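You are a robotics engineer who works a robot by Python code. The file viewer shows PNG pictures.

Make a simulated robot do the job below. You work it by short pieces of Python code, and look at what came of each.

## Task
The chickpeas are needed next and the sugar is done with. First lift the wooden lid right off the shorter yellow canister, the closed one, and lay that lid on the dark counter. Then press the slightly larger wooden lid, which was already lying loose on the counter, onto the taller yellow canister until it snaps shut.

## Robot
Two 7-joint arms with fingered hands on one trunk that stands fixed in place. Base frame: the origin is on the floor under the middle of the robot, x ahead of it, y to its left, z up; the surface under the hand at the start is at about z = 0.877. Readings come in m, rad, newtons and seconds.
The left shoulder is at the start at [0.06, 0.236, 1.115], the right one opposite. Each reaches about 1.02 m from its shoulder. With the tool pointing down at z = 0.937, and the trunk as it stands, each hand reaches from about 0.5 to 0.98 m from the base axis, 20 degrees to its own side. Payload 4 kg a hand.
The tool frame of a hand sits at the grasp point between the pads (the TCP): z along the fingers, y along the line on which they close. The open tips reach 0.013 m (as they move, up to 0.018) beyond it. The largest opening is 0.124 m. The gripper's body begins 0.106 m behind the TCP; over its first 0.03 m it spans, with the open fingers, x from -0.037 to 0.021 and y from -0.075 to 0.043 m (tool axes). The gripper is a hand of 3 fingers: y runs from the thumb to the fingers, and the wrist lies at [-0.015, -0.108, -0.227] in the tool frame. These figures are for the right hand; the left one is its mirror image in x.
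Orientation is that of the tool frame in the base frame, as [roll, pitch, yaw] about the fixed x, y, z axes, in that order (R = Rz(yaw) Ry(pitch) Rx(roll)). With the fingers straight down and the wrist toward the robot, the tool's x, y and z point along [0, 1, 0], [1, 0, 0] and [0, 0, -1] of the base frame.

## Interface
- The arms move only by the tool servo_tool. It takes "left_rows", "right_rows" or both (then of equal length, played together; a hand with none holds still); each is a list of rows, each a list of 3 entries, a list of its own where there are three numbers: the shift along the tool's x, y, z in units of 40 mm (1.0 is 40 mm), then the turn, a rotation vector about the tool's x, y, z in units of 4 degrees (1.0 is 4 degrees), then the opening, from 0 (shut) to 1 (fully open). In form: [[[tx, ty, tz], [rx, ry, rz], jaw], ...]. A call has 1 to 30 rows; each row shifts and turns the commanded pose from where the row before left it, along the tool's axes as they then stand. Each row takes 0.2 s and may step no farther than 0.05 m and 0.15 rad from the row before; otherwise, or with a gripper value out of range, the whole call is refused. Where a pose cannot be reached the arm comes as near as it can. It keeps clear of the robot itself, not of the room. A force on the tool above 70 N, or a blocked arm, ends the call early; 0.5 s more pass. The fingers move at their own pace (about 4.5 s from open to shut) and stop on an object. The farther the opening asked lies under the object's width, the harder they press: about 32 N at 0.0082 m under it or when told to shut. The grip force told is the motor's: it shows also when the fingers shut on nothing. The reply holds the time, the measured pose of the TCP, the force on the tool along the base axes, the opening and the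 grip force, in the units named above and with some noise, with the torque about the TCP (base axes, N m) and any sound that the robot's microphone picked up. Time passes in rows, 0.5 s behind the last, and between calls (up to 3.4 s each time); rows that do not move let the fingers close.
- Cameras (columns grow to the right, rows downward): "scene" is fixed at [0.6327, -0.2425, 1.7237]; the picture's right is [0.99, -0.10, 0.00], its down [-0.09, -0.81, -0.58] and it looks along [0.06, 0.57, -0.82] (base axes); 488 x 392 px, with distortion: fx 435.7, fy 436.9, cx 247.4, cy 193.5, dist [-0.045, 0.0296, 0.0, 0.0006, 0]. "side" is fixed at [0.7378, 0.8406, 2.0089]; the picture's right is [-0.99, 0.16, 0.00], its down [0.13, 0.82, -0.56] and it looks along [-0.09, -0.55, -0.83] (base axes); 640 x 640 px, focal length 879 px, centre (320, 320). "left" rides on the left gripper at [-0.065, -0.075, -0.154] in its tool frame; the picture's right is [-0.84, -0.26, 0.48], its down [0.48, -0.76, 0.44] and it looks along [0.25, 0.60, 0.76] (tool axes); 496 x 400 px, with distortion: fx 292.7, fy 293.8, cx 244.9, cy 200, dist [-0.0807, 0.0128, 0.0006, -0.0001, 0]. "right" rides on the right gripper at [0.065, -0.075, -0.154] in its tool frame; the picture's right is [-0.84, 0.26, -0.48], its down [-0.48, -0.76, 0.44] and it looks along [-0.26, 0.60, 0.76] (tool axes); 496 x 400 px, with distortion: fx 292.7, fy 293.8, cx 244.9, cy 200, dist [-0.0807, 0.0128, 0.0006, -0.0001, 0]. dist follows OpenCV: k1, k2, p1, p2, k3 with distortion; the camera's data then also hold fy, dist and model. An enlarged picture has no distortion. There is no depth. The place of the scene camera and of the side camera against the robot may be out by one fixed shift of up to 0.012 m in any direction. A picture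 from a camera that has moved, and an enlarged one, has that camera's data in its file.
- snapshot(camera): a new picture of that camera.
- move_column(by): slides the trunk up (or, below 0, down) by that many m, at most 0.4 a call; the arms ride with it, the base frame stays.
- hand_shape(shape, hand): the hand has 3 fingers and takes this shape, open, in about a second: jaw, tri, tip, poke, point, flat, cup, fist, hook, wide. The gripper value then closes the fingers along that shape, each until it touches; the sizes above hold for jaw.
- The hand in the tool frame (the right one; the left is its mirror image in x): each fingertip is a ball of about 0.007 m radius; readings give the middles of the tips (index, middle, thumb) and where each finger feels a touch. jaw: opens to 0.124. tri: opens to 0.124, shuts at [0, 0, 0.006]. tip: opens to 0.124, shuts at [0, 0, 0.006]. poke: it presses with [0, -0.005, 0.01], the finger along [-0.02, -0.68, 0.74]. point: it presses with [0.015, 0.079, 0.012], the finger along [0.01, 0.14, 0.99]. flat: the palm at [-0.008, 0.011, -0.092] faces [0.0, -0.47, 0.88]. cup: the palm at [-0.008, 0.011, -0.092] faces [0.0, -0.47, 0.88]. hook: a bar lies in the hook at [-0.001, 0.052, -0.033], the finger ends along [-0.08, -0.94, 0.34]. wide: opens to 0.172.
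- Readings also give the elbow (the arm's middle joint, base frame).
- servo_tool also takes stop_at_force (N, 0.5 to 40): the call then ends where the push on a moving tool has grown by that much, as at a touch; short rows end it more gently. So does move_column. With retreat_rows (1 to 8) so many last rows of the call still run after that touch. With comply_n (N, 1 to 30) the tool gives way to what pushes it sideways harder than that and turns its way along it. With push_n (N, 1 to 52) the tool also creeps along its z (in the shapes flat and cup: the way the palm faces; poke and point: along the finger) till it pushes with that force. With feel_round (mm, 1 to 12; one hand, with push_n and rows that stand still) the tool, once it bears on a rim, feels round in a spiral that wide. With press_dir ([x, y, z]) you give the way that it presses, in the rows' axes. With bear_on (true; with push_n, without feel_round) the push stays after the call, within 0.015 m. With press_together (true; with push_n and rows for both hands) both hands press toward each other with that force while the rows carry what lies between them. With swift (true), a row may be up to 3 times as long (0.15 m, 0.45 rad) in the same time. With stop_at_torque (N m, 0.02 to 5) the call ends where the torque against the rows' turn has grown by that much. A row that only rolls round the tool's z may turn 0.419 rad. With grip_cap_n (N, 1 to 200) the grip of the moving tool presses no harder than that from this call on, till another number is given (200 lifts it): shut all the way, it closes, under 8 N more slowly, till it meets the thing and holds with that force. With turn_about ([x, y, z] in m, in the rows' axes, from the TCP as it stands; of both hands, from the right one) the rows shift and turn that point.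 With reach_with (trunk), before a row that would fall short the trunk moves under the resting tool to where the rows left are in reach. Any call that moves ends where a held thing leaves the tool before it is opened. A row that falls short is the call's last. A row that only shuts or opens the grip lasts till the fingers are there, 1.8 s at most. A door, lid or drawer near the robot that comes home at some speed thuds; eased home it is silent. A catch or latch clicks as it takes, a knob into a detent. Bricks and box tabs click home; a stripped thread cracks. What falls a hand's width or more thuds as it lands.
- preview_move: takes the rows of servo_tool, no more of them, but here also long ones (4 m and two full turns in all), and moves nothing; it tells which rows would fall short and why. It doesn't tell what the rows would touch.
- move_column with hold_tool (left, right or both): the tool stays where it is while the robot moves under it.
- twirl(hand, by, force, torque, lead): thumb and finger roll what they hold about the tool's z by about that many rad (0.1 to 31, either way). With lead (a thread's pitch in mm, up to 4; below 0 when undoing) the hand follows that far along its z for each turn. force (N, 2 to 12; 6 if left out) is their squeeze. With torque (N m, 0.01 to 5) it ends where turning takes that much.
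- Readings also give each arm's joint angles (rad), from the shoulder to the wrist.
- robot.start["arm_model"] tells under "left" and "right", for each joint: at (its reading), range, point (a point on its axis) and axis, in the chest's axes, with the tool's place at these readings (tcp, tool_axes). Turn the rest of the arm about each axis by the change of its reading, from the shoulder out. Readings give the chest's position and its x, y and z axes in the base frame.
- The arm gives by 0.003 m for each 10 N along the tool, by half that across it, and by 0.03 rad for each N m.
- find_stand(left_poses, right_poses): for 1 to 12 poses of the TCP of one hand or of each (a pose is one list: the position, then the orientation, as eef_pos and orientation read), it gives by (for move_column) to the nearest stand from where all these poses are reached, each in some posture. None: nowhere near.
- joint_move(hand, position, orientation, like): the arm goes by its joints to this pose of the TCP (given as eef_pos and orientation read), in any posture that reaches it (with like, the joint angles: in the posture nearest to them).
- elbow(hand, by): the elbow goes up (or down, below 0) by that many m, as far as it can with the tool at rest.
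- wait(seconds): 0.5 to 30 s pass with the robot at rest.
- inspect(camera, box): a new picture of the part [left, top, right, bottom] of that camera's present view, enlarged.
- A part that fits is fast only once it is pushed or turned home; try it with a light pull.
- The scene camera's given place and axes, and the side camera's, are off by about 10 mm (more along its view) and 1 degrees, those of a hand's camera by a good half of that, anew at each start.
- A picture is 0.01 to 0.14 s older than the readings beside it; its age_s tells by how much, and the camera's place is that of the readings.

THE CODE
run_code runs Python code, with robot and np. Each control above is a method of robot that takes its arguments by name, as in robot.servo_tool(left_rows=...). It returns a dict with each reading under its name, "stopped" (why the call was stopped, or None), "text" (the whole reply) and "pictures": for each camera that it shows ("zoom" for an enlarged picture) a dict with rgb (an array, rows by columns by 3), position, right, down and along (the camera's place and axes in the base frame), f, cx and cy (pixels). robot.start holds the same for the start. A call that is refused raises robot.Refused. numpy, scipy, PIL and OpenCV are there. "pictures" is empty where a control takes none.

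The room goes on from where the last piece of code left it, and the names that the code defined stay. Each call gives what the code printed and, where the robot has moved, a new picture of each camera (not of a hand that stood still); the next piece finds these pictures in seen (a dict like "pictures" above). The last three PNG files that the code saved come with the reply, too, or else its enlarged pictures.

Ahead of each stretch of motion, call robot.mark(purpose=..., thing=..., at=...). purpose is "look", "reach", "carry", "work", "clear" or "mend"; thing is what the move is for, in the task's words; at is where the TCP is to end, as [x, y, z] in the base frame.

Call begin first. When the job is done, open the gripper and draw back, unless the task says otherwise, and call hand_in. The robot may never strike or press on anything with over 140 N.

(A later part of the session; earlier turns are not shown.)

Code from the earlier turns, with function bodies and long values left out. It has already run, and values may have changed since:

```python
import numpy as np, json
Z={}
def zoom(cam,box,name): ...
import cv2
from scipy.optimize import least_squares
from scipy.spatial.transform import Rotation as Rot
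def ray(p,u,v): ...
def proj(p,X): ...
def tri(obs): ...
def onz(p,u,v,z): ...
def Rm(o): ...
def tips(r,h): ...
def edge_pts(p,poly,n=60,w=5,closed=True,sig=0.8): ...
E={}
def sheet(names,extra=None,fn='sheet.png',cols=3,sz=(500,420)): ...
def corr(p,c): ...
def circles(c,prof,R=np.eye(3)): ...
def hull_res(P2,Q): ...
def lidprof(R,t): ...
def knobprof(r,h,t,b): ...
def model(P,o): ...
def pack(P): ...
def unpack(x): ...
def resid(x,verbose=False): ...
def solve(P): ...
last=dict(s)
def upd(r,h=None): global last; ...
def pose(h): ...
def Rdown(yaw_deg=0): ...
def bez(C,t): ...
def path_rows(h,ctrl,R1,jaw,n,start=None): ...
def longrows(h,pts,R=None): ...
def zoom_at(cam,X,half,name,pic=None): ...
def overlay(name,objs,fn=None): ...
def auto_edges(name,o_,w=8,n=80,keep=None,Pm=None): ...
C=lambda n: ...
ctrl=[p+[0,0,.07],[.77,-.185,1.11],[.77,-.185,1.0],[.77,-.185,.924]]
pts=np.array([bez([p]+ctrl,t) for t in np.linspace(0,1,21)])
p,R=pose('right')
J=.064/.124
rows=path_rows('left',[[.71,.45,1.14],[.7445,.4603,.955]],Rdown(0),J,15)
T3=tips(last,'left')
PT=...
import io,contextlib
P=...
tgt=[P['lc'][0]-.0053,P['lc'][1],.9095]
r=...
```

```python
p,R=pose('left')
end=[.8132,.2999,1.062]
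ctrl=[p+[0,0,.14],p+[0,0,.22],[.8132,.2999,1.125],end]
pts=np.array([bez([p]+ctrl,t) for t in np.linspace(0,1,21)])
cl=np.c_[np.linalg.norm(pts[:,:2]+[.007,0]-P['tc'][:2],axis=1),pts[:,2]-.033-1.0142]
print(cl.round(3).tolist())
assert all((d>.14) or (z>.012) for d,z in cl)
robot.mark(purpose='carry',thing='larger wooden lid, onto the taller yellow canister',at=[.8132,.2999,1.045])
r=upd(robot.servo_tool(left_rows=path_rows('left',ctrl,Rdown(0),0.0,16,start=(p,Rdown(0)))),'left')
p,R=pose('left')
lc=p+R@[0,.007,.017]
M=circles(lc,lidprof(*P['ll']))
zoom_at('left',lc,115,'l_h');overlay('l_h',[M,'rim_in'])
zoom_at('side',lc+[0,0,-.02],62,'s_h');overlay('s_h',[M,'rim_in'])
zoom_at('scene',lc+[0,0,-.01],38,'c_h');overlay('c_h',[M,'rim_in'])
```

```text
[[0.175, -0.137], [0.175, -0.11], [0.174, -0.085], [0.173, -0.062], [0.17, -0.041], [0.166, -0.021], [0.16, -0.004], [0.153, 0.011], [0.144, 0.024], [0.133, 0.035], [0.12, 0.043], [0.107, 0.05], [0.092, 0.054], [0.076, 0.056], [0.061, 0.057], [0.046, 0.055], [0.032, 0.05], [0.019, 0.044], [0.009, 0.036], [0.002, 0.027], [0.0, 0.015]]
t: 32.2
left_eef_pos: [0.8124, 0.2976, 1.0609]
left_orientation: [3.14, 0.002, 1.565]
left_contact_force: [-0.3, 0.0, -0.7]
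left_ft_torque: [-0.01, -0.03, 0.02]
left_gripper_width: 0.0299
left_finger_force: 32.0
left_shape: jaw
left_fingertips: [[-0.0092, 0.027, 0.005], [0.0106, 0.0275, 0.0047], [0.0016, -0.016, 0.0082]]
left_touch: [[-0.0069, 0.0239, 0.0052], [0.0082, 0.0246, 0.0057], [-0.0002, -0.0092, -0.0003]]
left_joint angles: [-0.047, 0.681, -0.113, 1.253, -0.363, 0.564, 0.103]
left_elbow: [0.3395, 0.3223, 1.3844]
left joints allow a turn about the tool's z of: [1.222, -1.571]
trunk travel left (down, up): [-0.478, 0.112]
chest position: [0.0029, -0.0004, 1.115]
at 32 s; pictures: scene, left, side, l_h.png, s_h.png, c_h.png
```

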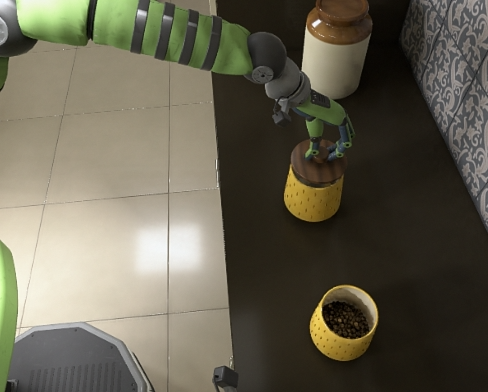

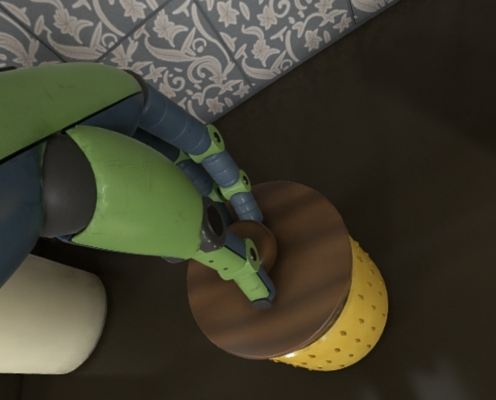

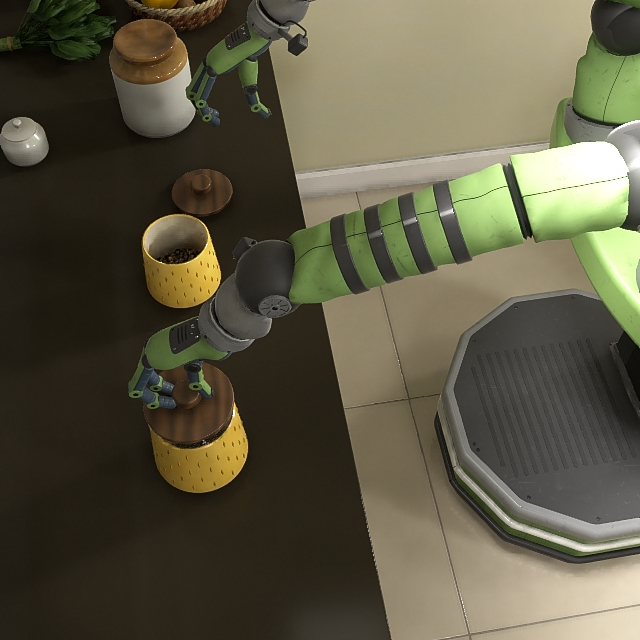

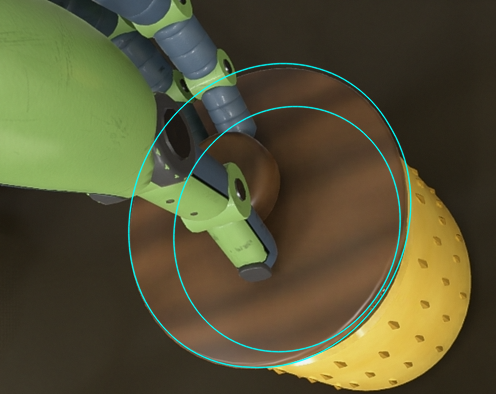

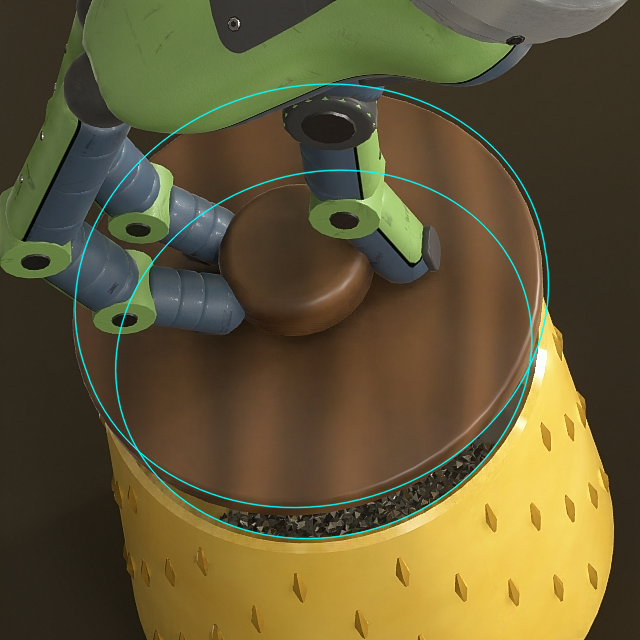

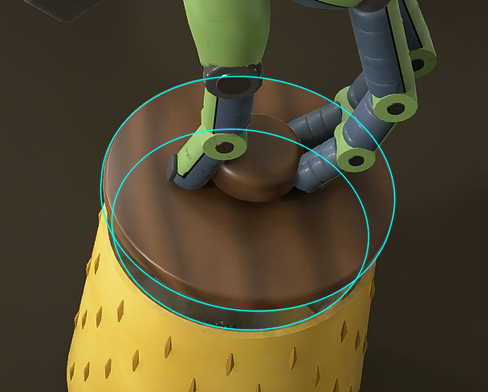

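```python
EH={}
EH['s_h']=auto_edges('s_h',M,w=11,n=140,keep=lambda u,v:(u>400 and v<330) or (v>345 and u<215) or (140<u<165 and v<200))
EH['s_h']=np.vstack([EH['s_h'],edge_pts(Z['s_h'],[(215,504),(290,514),(370,502),(440,470),(495,422),(525,370)],n=30,w=4,closed=False)])
EH['c_h']=auto_edges('c_h',M,w=6,n=140,keep=lambda u,v:(u<200) or (v>150 and u>385) or v>180 or (268<u<330))
EH['l_h']=auto_edges('l_h',M,w=6,n=140,keep=lambda u,v:(u>240) or v>205)
EK={'s_h':edge_pts(Z['s_h'],[(300,184),(262,192),(232,218),(220,255),(228,295),(255,325),(295,336),(340,322),(368,288)],n=30,w=3,closed=False),
    'c_h':edge_pts(Z['c_h'],[(250,115),(275,119),(294,137),(299,160),(291,186),(260,201),(230,195),(215,178)],n=30,w=3,closed=False)}
def fitlid(EH,EK,names,x0):
    def f(x):
        Rl=Rot.from_rotvec([x[3],x[4],0]).as_matrix()
        o_=[hull_res(proj(C(n),circles(x[:3],lidprof(*P['ll']),Rl)),EH[n]) for n in names]
        o_+=[.5*hull_res(proj(C(n),circles(x[:3],knobprof(*P['lk']),Rl)),EK[n]) for n in names if n in EK]
        return np.concatenate(o_)
    sol=least_squares(f,np.r_[x0,0,0],loss='cauchy',f_scale=.8,x_scale=.01)
    print(names,'centre',sol.x[:3].round(4),'off mm',((sol.x[:3]-P['tc'])*1000).round(1),'tilt deg',np.degrees(sol.x[3:]).round(2),'med res',np.median(abs(sol.fun)).round(2))
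    return sol.x
xa=fitlid(EH,EK,['s_h','c_h'],lc);fitlid(EH,{},['s_h','c_h'],lc);xb=fitlid(EH,EK,['s_h','c_h','l_h'],lc);fitlid(EH,EK,['l_h'],lc)
def ex(n,im):
    for D in (EH,EK):
        for q in D.get(n,[]): cv2.circle(im,tuple(np.round(q).astype(int)),1,(255,0,255),-1)
sheet(['s_h','c_h','l_h'],extra=ex,sz=(640,640))
# cross-check of the rim centre from its outer edge in the first pictures
EO={'s_tall':edge_pts(Z['s_tall'],[(66,270),(68,220),(95,155),(150,95),(220,57),(295,46),(380,62),(445,105),(483,165)],n=50,w=4,closed=False),
    'c_tall':edge_pts(Z['c_tall'],[(139,95),(160,62),(200,40),(245,33),(300,43),(345,72),(367,108)],n=50,w=4,closed=False)}
def f(x): return np.concatenate([hull_res(proj(C(n),circles([x[0],x[1],x[2]-.001],[(x[3],0)])),EO[n]) for n in EO]+[hull_res(proj(C(n),circles(x[:3],[(x[4],0)])),E[n,'rim_in']) for n in EO])
print(least_squares(f,np.r_[P['tc'],.055,.051],loss='cauchy',x_scale=.01).x.round(4))
```

```text
['s_h', 'c_h'] centre [0.8204 0.2988 1.0429] off mm [ 0.4 -1.1 28.7] tilt deg [0.13 1.88] med res 0.36
['s_h', 'c_h'] centre [0.8204 0.2988 1.0429] off mm [ 0.4 -1.1 28.7] tilt deg [0.14 1.88] med res 0.36
['s_h', 'c_h', 'l_h'] centre [0.8203 0.2988 1.0428] off mm [ 0.3 -1.1 28.6] tilt deg [0.14 2.01] med res 0.53
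['l_h'] centre [0.8193 0.2984 1.043 ] off mm [-0.7 -1.5 28.8] tilt deg [-0.08  1.64] med res 0.34
[0.82   0.2999 1.0144 0.0554 0.051 ]
at 32 s; pictures: sheet.png
```

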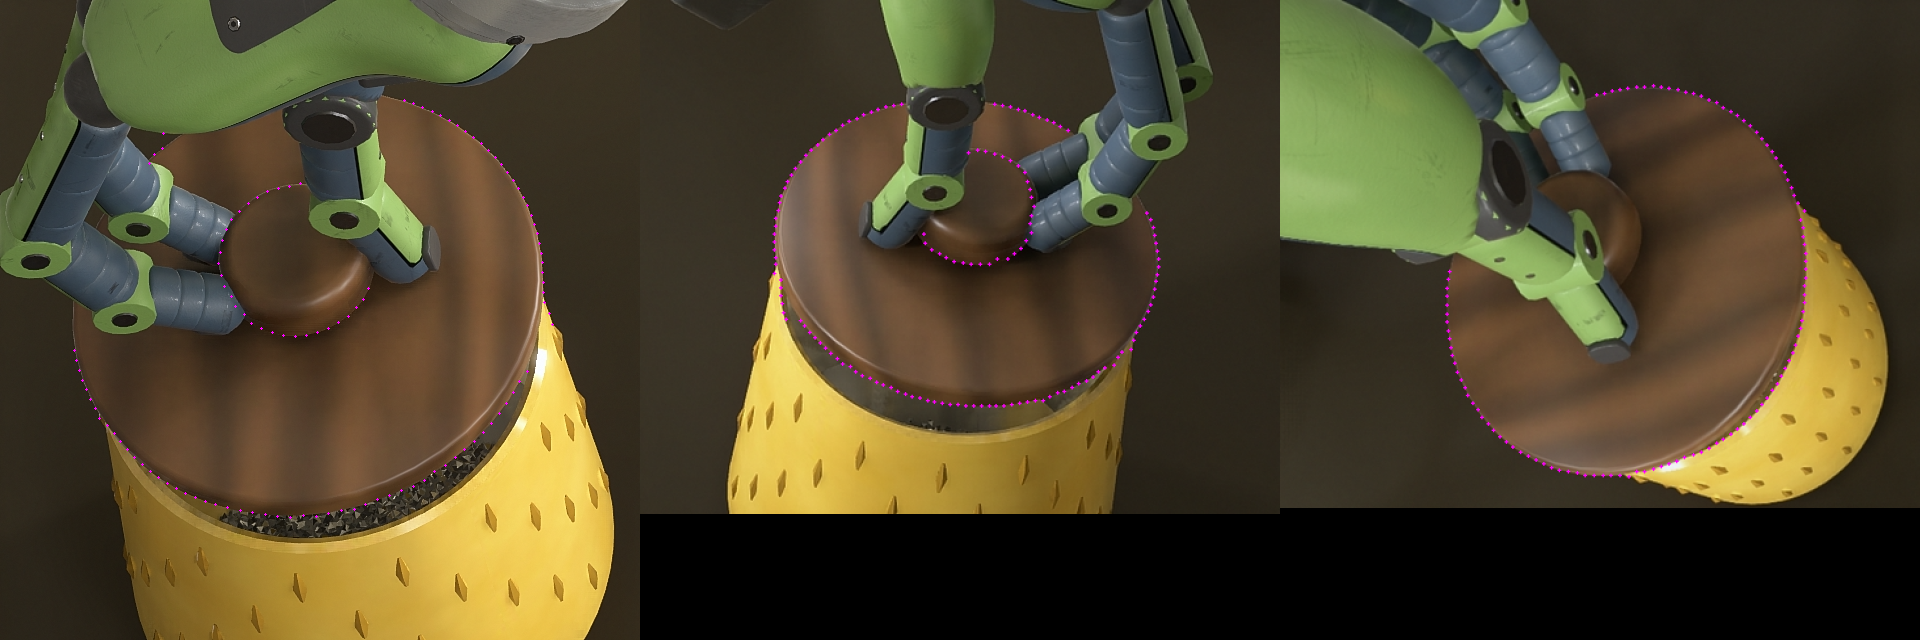

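```python
p,R=pose('left')
dR=Rot.from_rotvec([-xa[3],-xa[4],0]).as_matrix()
cnew=np.r_[P['tc'][:2],xa[2]-.008]
pn=cnew+dR@(p-xa[:3]);Rn=dR@R
rows=[];pp,RR=p,R
for u in [.2,.5,.8,1.0]:
    q=p+(pn-p)*u;Ru=Rot.from_rotvec(-u*np.r_[xa[3:],0]).as_matrix()@R
    rows.append([(RR.T@(q-pp)/.04).tolist(),(np.degrees(Rot.from_matrix(RR.T@Ru).as_rotvec())/4).tolist(),0.0]);pp,RR=q,Ru
DOWN=Rn.T@[0,0,-1.]
rows+=[[(DOWN*.0015/.04).tolist(),[0,0,0],0.0]]*12
robot.mark(purpose='carry',thing='larger wooden lid, onto the taller yellow canister',at=(pn-[0,0,.0137]).tolist())
r=upd(robot.servo_tool(left_rows=rows,stop_at_force=5),'left')
def measure(tag,guess):
    M=circles(guess,lidprof(*P['ll']))
    zoom_at('side',lc+[0,0,-.02],62,'s_'+tag);zoom_at('scene',lc+[0,0,-.01],38,'c_'+tag)
    x=np.r_[guess,0,0]
    for w in (10,4):
        M=circles(x[:3],lidprof(*P['ll']),Rot.from_rotvec([x[3],x[4],0]).as_matrix())
        D={n:auto_edges(n,M,w=w,n=140) for n in ['s_'+tag,'c_'+tag]}
        x=fitlid(D,{},list(D),x[:3])
    return x
p2,R2=pose('left')
x1=measure('i',np.r_[P['tc'][:2],xa[2]+p2[2]-p[2]])
```

```text
t: 35.6
left_eef_pos: [0.8106, 0.2991, 1.0446]
left_orientation: [3.105, 0.006, 1.566]
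left_contact_force: [-1.0, -1.6, 1.8]
left_ft_torque: [-0.02, -0.04, 0.01]
left_gripper_width: 0.0293
left_finger_force: 31.8
left_shape: jaw
left_fingertips: [[-0.0081, 0.0277, 0.0052], [0.0089, 0.0285, 0.0052], [0.0016, -0.016, 0.0082]]
left_touch: [[-0.0064, 0.0243, 0.0066], [0.0074, 0.0242, 0.0065], [0.0002, -0.0087, -0.0008]]
left_joint angles: [-0.04, 0.675, -0.126, 1.319, -0.372, 0.464, 0.115]
left_elbow: [0.3396, 0.3265, 1.3862]
left joints allow a turn about the tool's z of: [1.396, -1.745]
trunk travel left (down, up): [-0.478, 0.112]
chest position: [0.0024, -0.0007, 1.1145]
stopped in row 15 (left hand): the force on the tool changed by as much as was asked; the commanded pose now lies on the row's line, as far along as the tool got
['s_i', 'c_i'] centre [0.8202 0.3002 1.0241] off mm [0.3 0.3 9.9] tilt deg [0.07 0.15] med res 0.48
['s_i', 'c_i'] centre [0.8203 0.3002 1.0241] off mm [0.3 0.3 9.8] tilt deg [0.08 0.22] med res 0.38
at 36 s; pictures: scene, left, side, s_i.png, c_i.png
```

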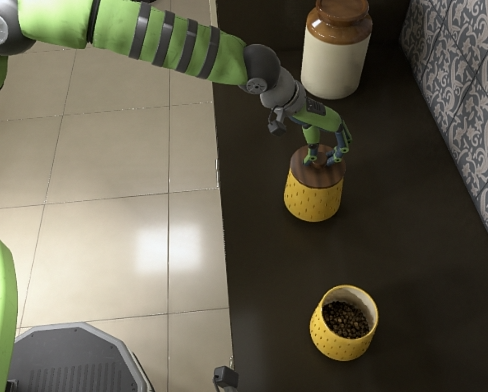

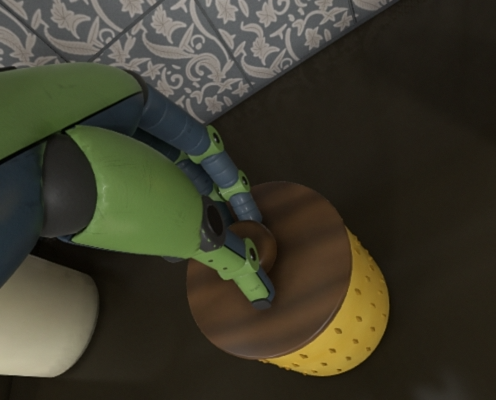

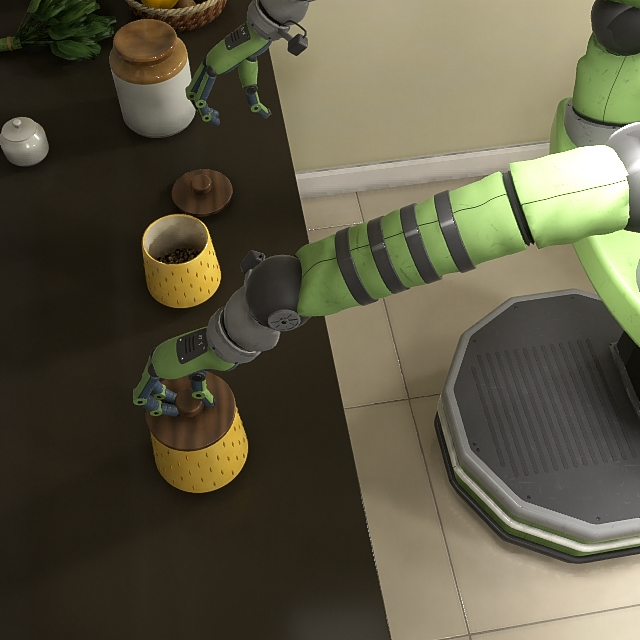

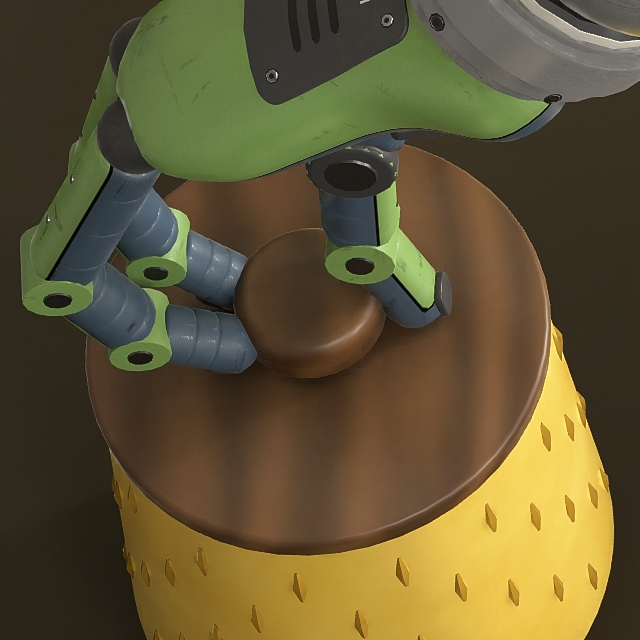

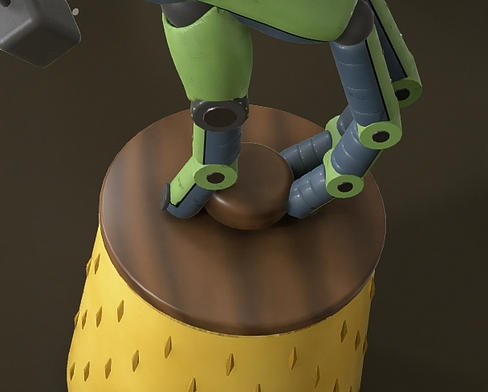

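```python
p,R=pose('left')
robot.mark(purpose='work',thing='larger wooden lid, pressed onto the taller yellow canister',at=(p-[0,0,.005]).tolist())
r=upd(robot.servo_tool(left_rows=[[(DOWN*.0012/.04).tolist(),[0,0,0],0.0]]*11+[[[0,0,0],[0,0,0],0.0]]*2,stop_at_force=30),'left')
x2=measure('j',np.r_[P['tc'][:2],1.022])
```

```text
t: 38.4
left_eef_pos: [0.8114, 0.2981, 1.0413]
left_orientation: [3.099, 0.005, 1.565]
left_contact_force: [-4.9, 1.0, 17.3]
left_mean force: [-3.97, 0.78, 17.5]
left_ft_torque: [0.02, 0.02, 0.06]
left_gripper_width: 0.0294
left_finger_force: 32.4
left_shape: jaw
left_fingertips: [[-0.0081, 0.0277, 0.0052], [0.0098, 0.0282, 0.0053], [0.001, -0.0169, 0.0079]]
left_touch: [[-0.0053, 0.0226, 0.0047], [0.0083, 0.024, 0.0066], [0.0004, -0.0101, 0.0006]]
left_joint angles: [-0.042, 0.681, -0.131, 1.323, -0.374, 0.45, 0.12]
left_elbow: [0.341, 0.3289, 1.3845]
left joints allow a turn about the tool's z of: [1.396, -1.745]
trunk travel left (down, up): [-0.478, 0.112]
chest position: [0.0017, -0.0, 1.1152]
heard: snap
['s_j', 'c_j'] centre [0.8201 0.2997 1.0229] off mm [ 0.2 -0.2  8.7] tilt deg [0.2  0.22] med res 0.39
['s_j', 'c_j'] centre [0.8201 0.2997 1.0229] off mm [ 0.2 -0.2  8.7] tilt deg [0.17 0.21] med res 0.37
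at 38 s; pictures: scene, side, s_j.png, c_j.png
```

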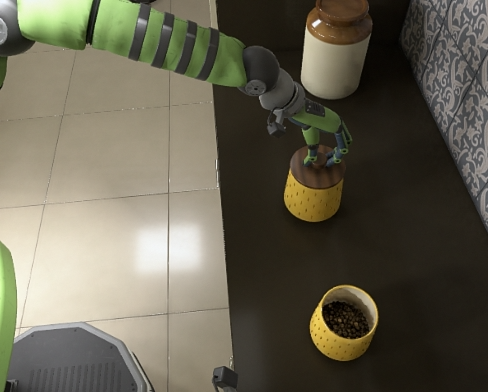

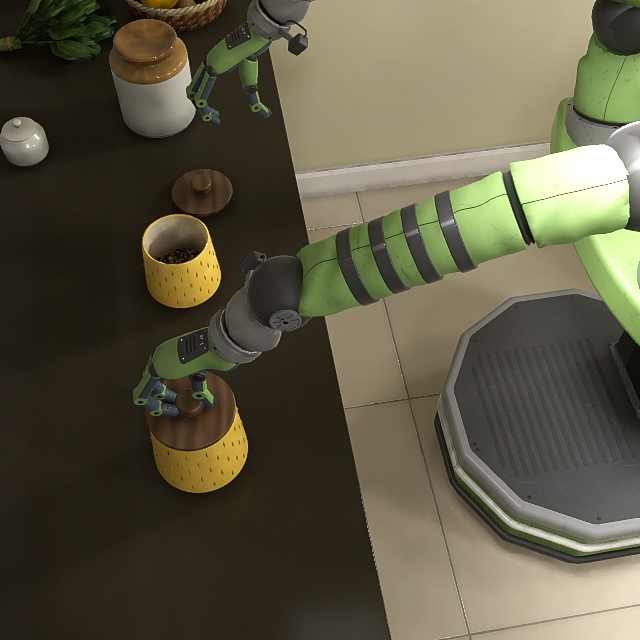

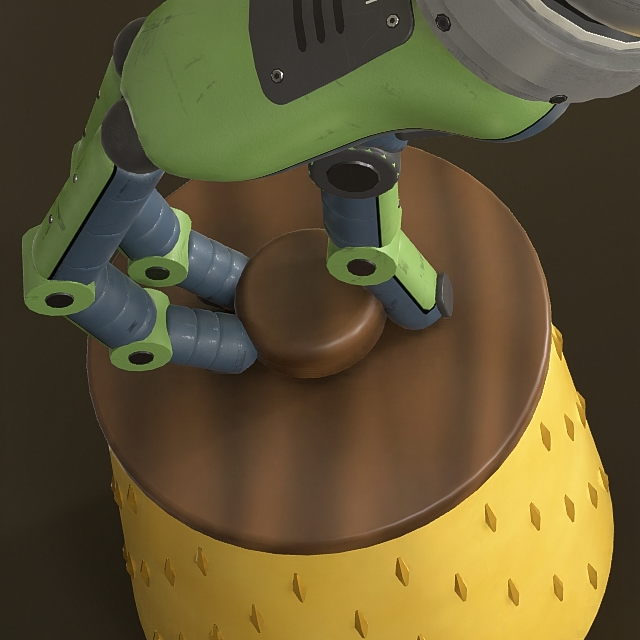

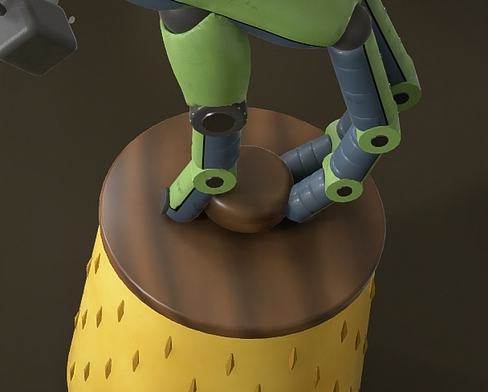

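```python
g=np.r_[P['sc'][:2],.996]
zoom_at('side',g,60,'s_sr');zoom_at('scene',g,45,'c_sr')
x=np.r_[g,.0458]
for w in (6,3):
    D={n:auto_edges(n,circles(x[:3],[(x[3],0)]),w=w) for n in ['s_sr','c_sr']}
    sol=least_squares(lambda x:np.concatenate([hull_res(proj(C(n),circles(x[:3],[(x[3],0)])),D[n]) for n in D]),x,loss='cauchy',x_scale=.01);x=sol.x
print('short rim',x.round(4),np.median(abs(sol.fun)).round(2),'closed lid top above rim, mm',round((P['sc'][2]-x[2])*1000,1))
p,R=pose('left')
robot.mark(purpose='work',thing='larger wooden lid, light pull to check that it holds',at=(p+[0,0,.003]).tolist())
r=upd(robot.servo_tool(left_rows=[[(-DOWN*.0014/.04).tolist(),[0,0,0],0.0]]*5+[[[0,0,0],[0,0,0],0.0]]*3),'left')
```

```text
short rim [ 0.8204 -0.0007  0.9951  0.0458] 0.13 closed lid top above rim, mm 9.1
t: 40.1
left_eef_pos: [0.8116, 0.2984, 1.0418]
left_orientation: [3.106, 0.007, 1.568]
left_contact_force: [-3.3, 0.0, 6.4]
left_mean force: [-4.08, -0.67, 6.98]
left_ft_torque: [0.01, -0.05, 0.05]
left_gripper_width: 0.0297
left_finger_force: 31.8
left_shape: jaw
left_fingertips: [[-0.0081, 0.0277, 0.0052], [0.0098, 0.0282, 0.0053], [0.0026, -0.0157, 0.0083]]
left_touch: [[-0.0064, 0.0234, 0.005], [0.0082, 0.0243, 0.0062], [0.0017, -0.0093, 0.0002]]
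left_joint angles: [-0.044, 0.681, -0.129, 1.318, -0.372, 0.463, 0.119]
left_elbow: [0.341, 0.3289, 1.3845]
left joints allow a turn about the tool's z of: [1.222, -1.745]
trunk travel left (down, up): [-0.478, 0.112]
chest position: [0.0028, 0.0019, 1.1141]
at 40 s; pictures: scene, side, s_sr.png, c_sr.png
```

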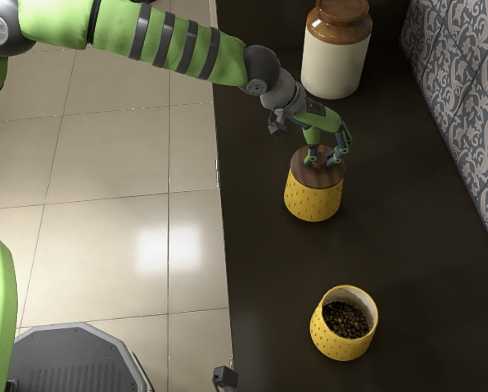

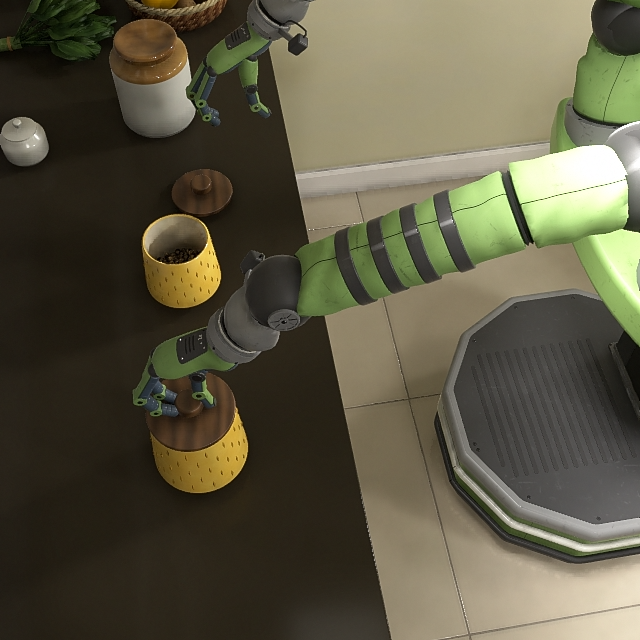

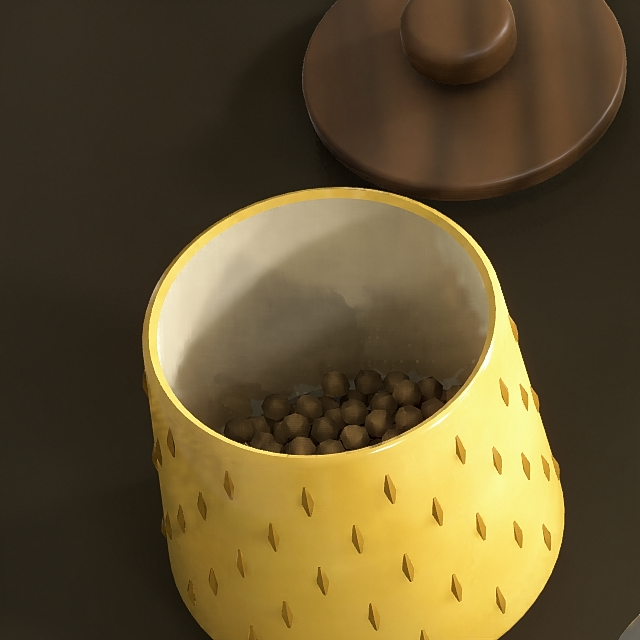

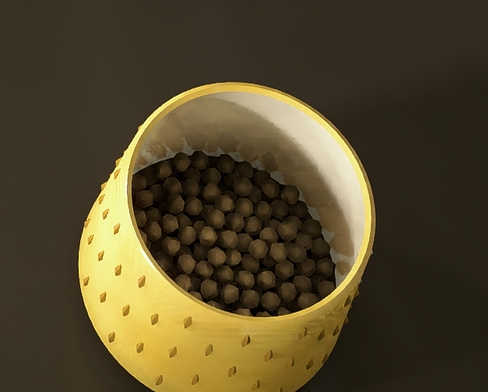

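```python
d=Rn.T@np.array([-.0012,0,.006])/5
r=upd(robot.servo_tool(left_rows=[[(d/.04).tolist(),[0,0,0],0.0]]*5+[[[0,0,0],[0,0,0],0.0]]*4),'left')
x3=measure('k',np.r_[P['tc'][:2],1.023])
```

```text
t: 42.5
left_eef_pos: [0.8112, 0.2993, 1.0424]
left_orientation: [3.107, 0.006, 1.564]
left_contact_force: [0.5, 0.7, -1.7]
left_mean force: [0.57, 0.21, -1.93]
left_ft_torque: [-0.01, 0.01, 0.07]
left_gripper_width: 0.0305
left_finger_force: 28.7
left_shape: jaw
left_fingertips: [[-0.0091, 0.0268, 0.0048], [0.0095, 0.0287, 0.0044], [0.0012, -0.0147, 0.0093]]
left_touch: [[-0.0072, 0.0245, 0.0064], [0.0075, 0.0247, 0.0058], [0.0011, -0.0073, -0.0001]]
left_joint angles: [-0.044, 0.674, -0.129, 1.325, -0.372, 0.463, 0.119]
left_elbow: [0.3368, 0.3286, 1.389]
left joints allow a turn about the tool's z of: [1.222, -1.745]
trunk travel left (down, up): [-0.478, 0.112]
chest position: [0.003, 0.0002, 1.1146]
['s_k', 'c_k'] centre [0.8198 0.3    1.0229] off mm [-0.2  0.1  8.7] tilt deg [0.14 0.17] med res 0.43
['s_k', 'c_k'] centre [0.8198 0.3    1.023 ] off mm [-0.2  0.1  8.7] tilt deg [0.12 0.13] med res 0.38
at 42 s; pictures: scene, side, s_k.png, c_k.png
```

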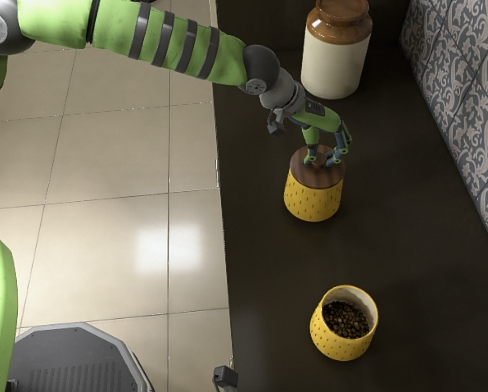

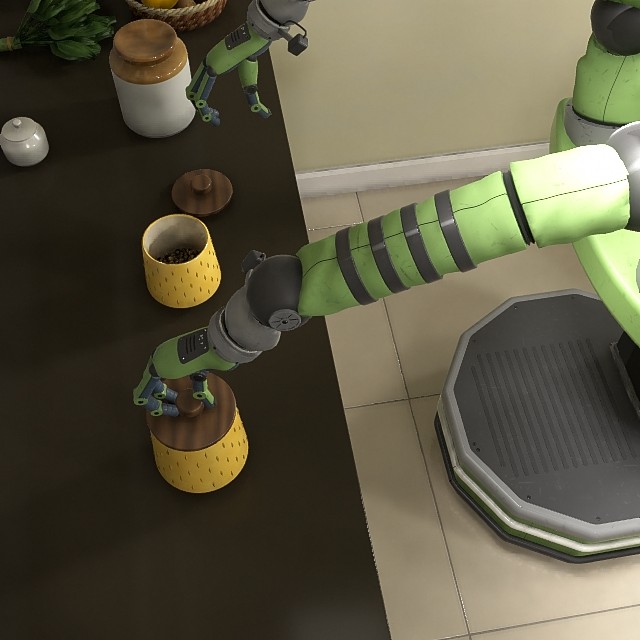

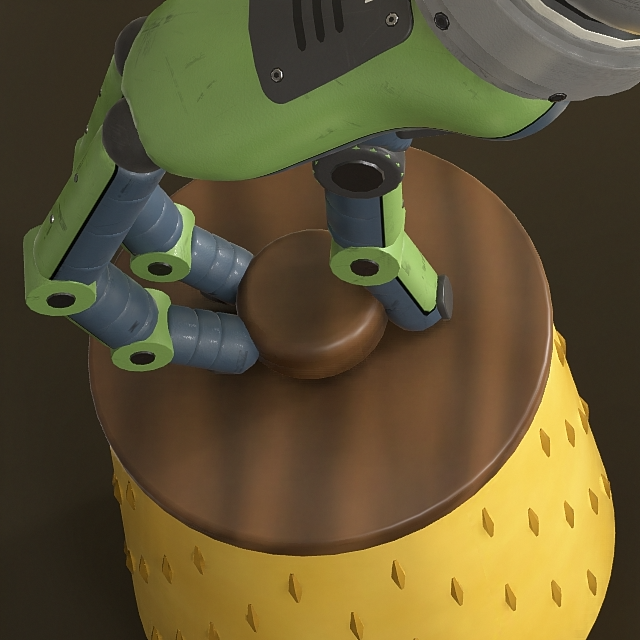

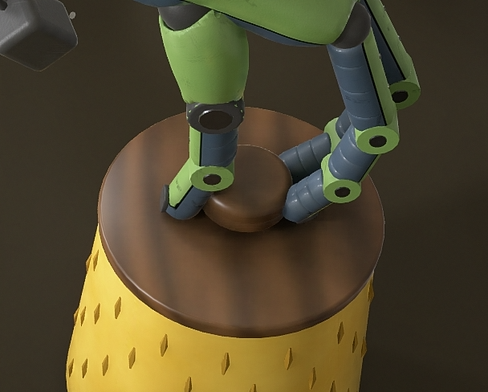

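```python
p,R=pose('left');J2=.075/.124
end=[.68,.33,1.15]
robot.mark(purpose='clear',thing='larger wooden lid on the taller yellow canister',at=end)
rows=[[[0,0,0],[0,0,0],J2]]+path_rows('left',[p+[0,0,.09],p+[-.04,.005,.105],end],None,J2,10)
r=upd(robot.servo_tool(left_rows=rows),'left')
x4=measure('f',np.r_[P['tc'][:2],1.023])
zoom_at('left',P['tc'],70,'l_f')
```

```text
t: 46.6
left_eef_pos: [0.6813, 0.3288, 1.15]
left_orientation: [3.103, 0.006, 1.566]
left_contact_force: [0.1, 0.3, -0.6]
left_ft_torque: [0.0, 0.0, 0.01]
left_gripper_width: 0.0766
left_finger_force: 0.0
left_shape: jaw
left_fingertips: [[-0.0089, 0.0455, 0.0046], [0.0092, 0.0453, 0.0056], [0.0005, -0.0457, 0.0052]]
left_joint angles: [-0.094, 0.264, -0.148, 1.669, -0.403, 0.531, 0.113]
left_elbow: [0.2002, 0.3594, 1.4697]
left joints allow a turn about the tool's z of: [2.094, -2.618]
trunk travel left (down, up): [-0.478, 0.112]
chest position: [0.0029, 0.0007, 1.1148]
['s_f', 'c_f'] centre [0.8198 0.3    1.023 ] off mm [-0.2  0.1  8.7] tilt deg [0.09 0.09] med res 0.33
['s_f', 'c_f'] centre [0.8198 0.3    1.023 ] off mm [-0.2  0.1  8.7] tilt deg [0.1  0.07] med res 0.29
at 47 s; pictures: scene, left, side, s_f.png, c_f.png, l_f.png
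```

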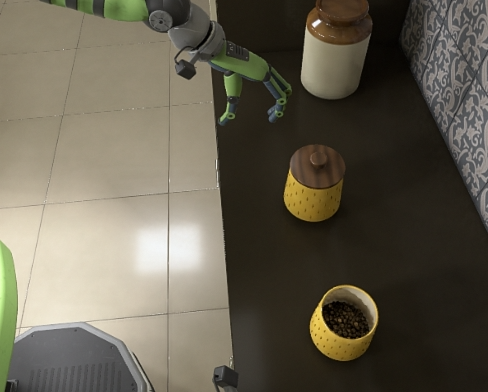

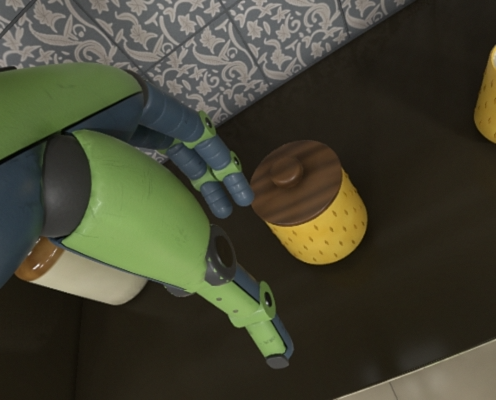

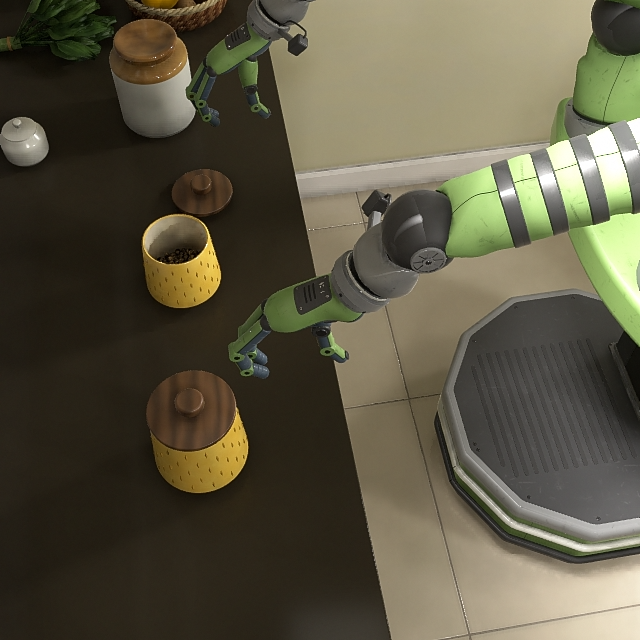

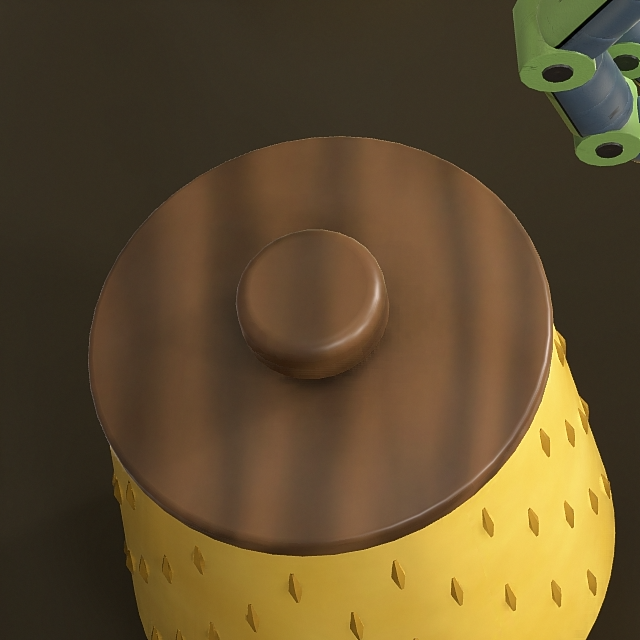

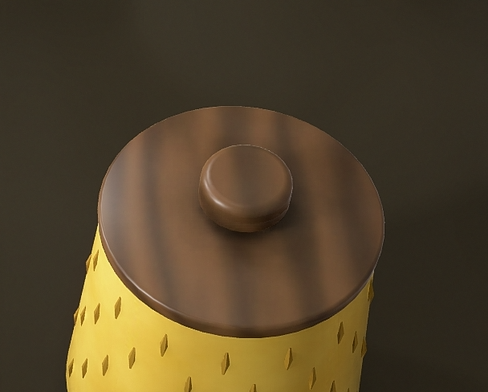

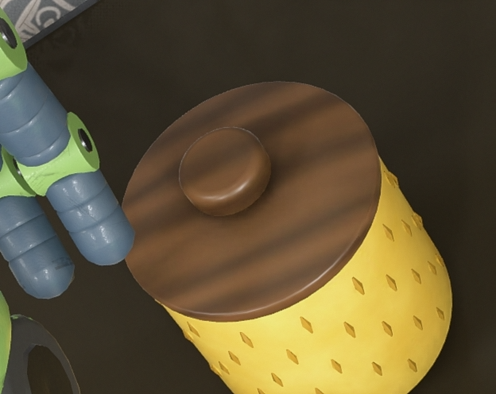

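Request:
hand_in()

```text
Handed in.
```

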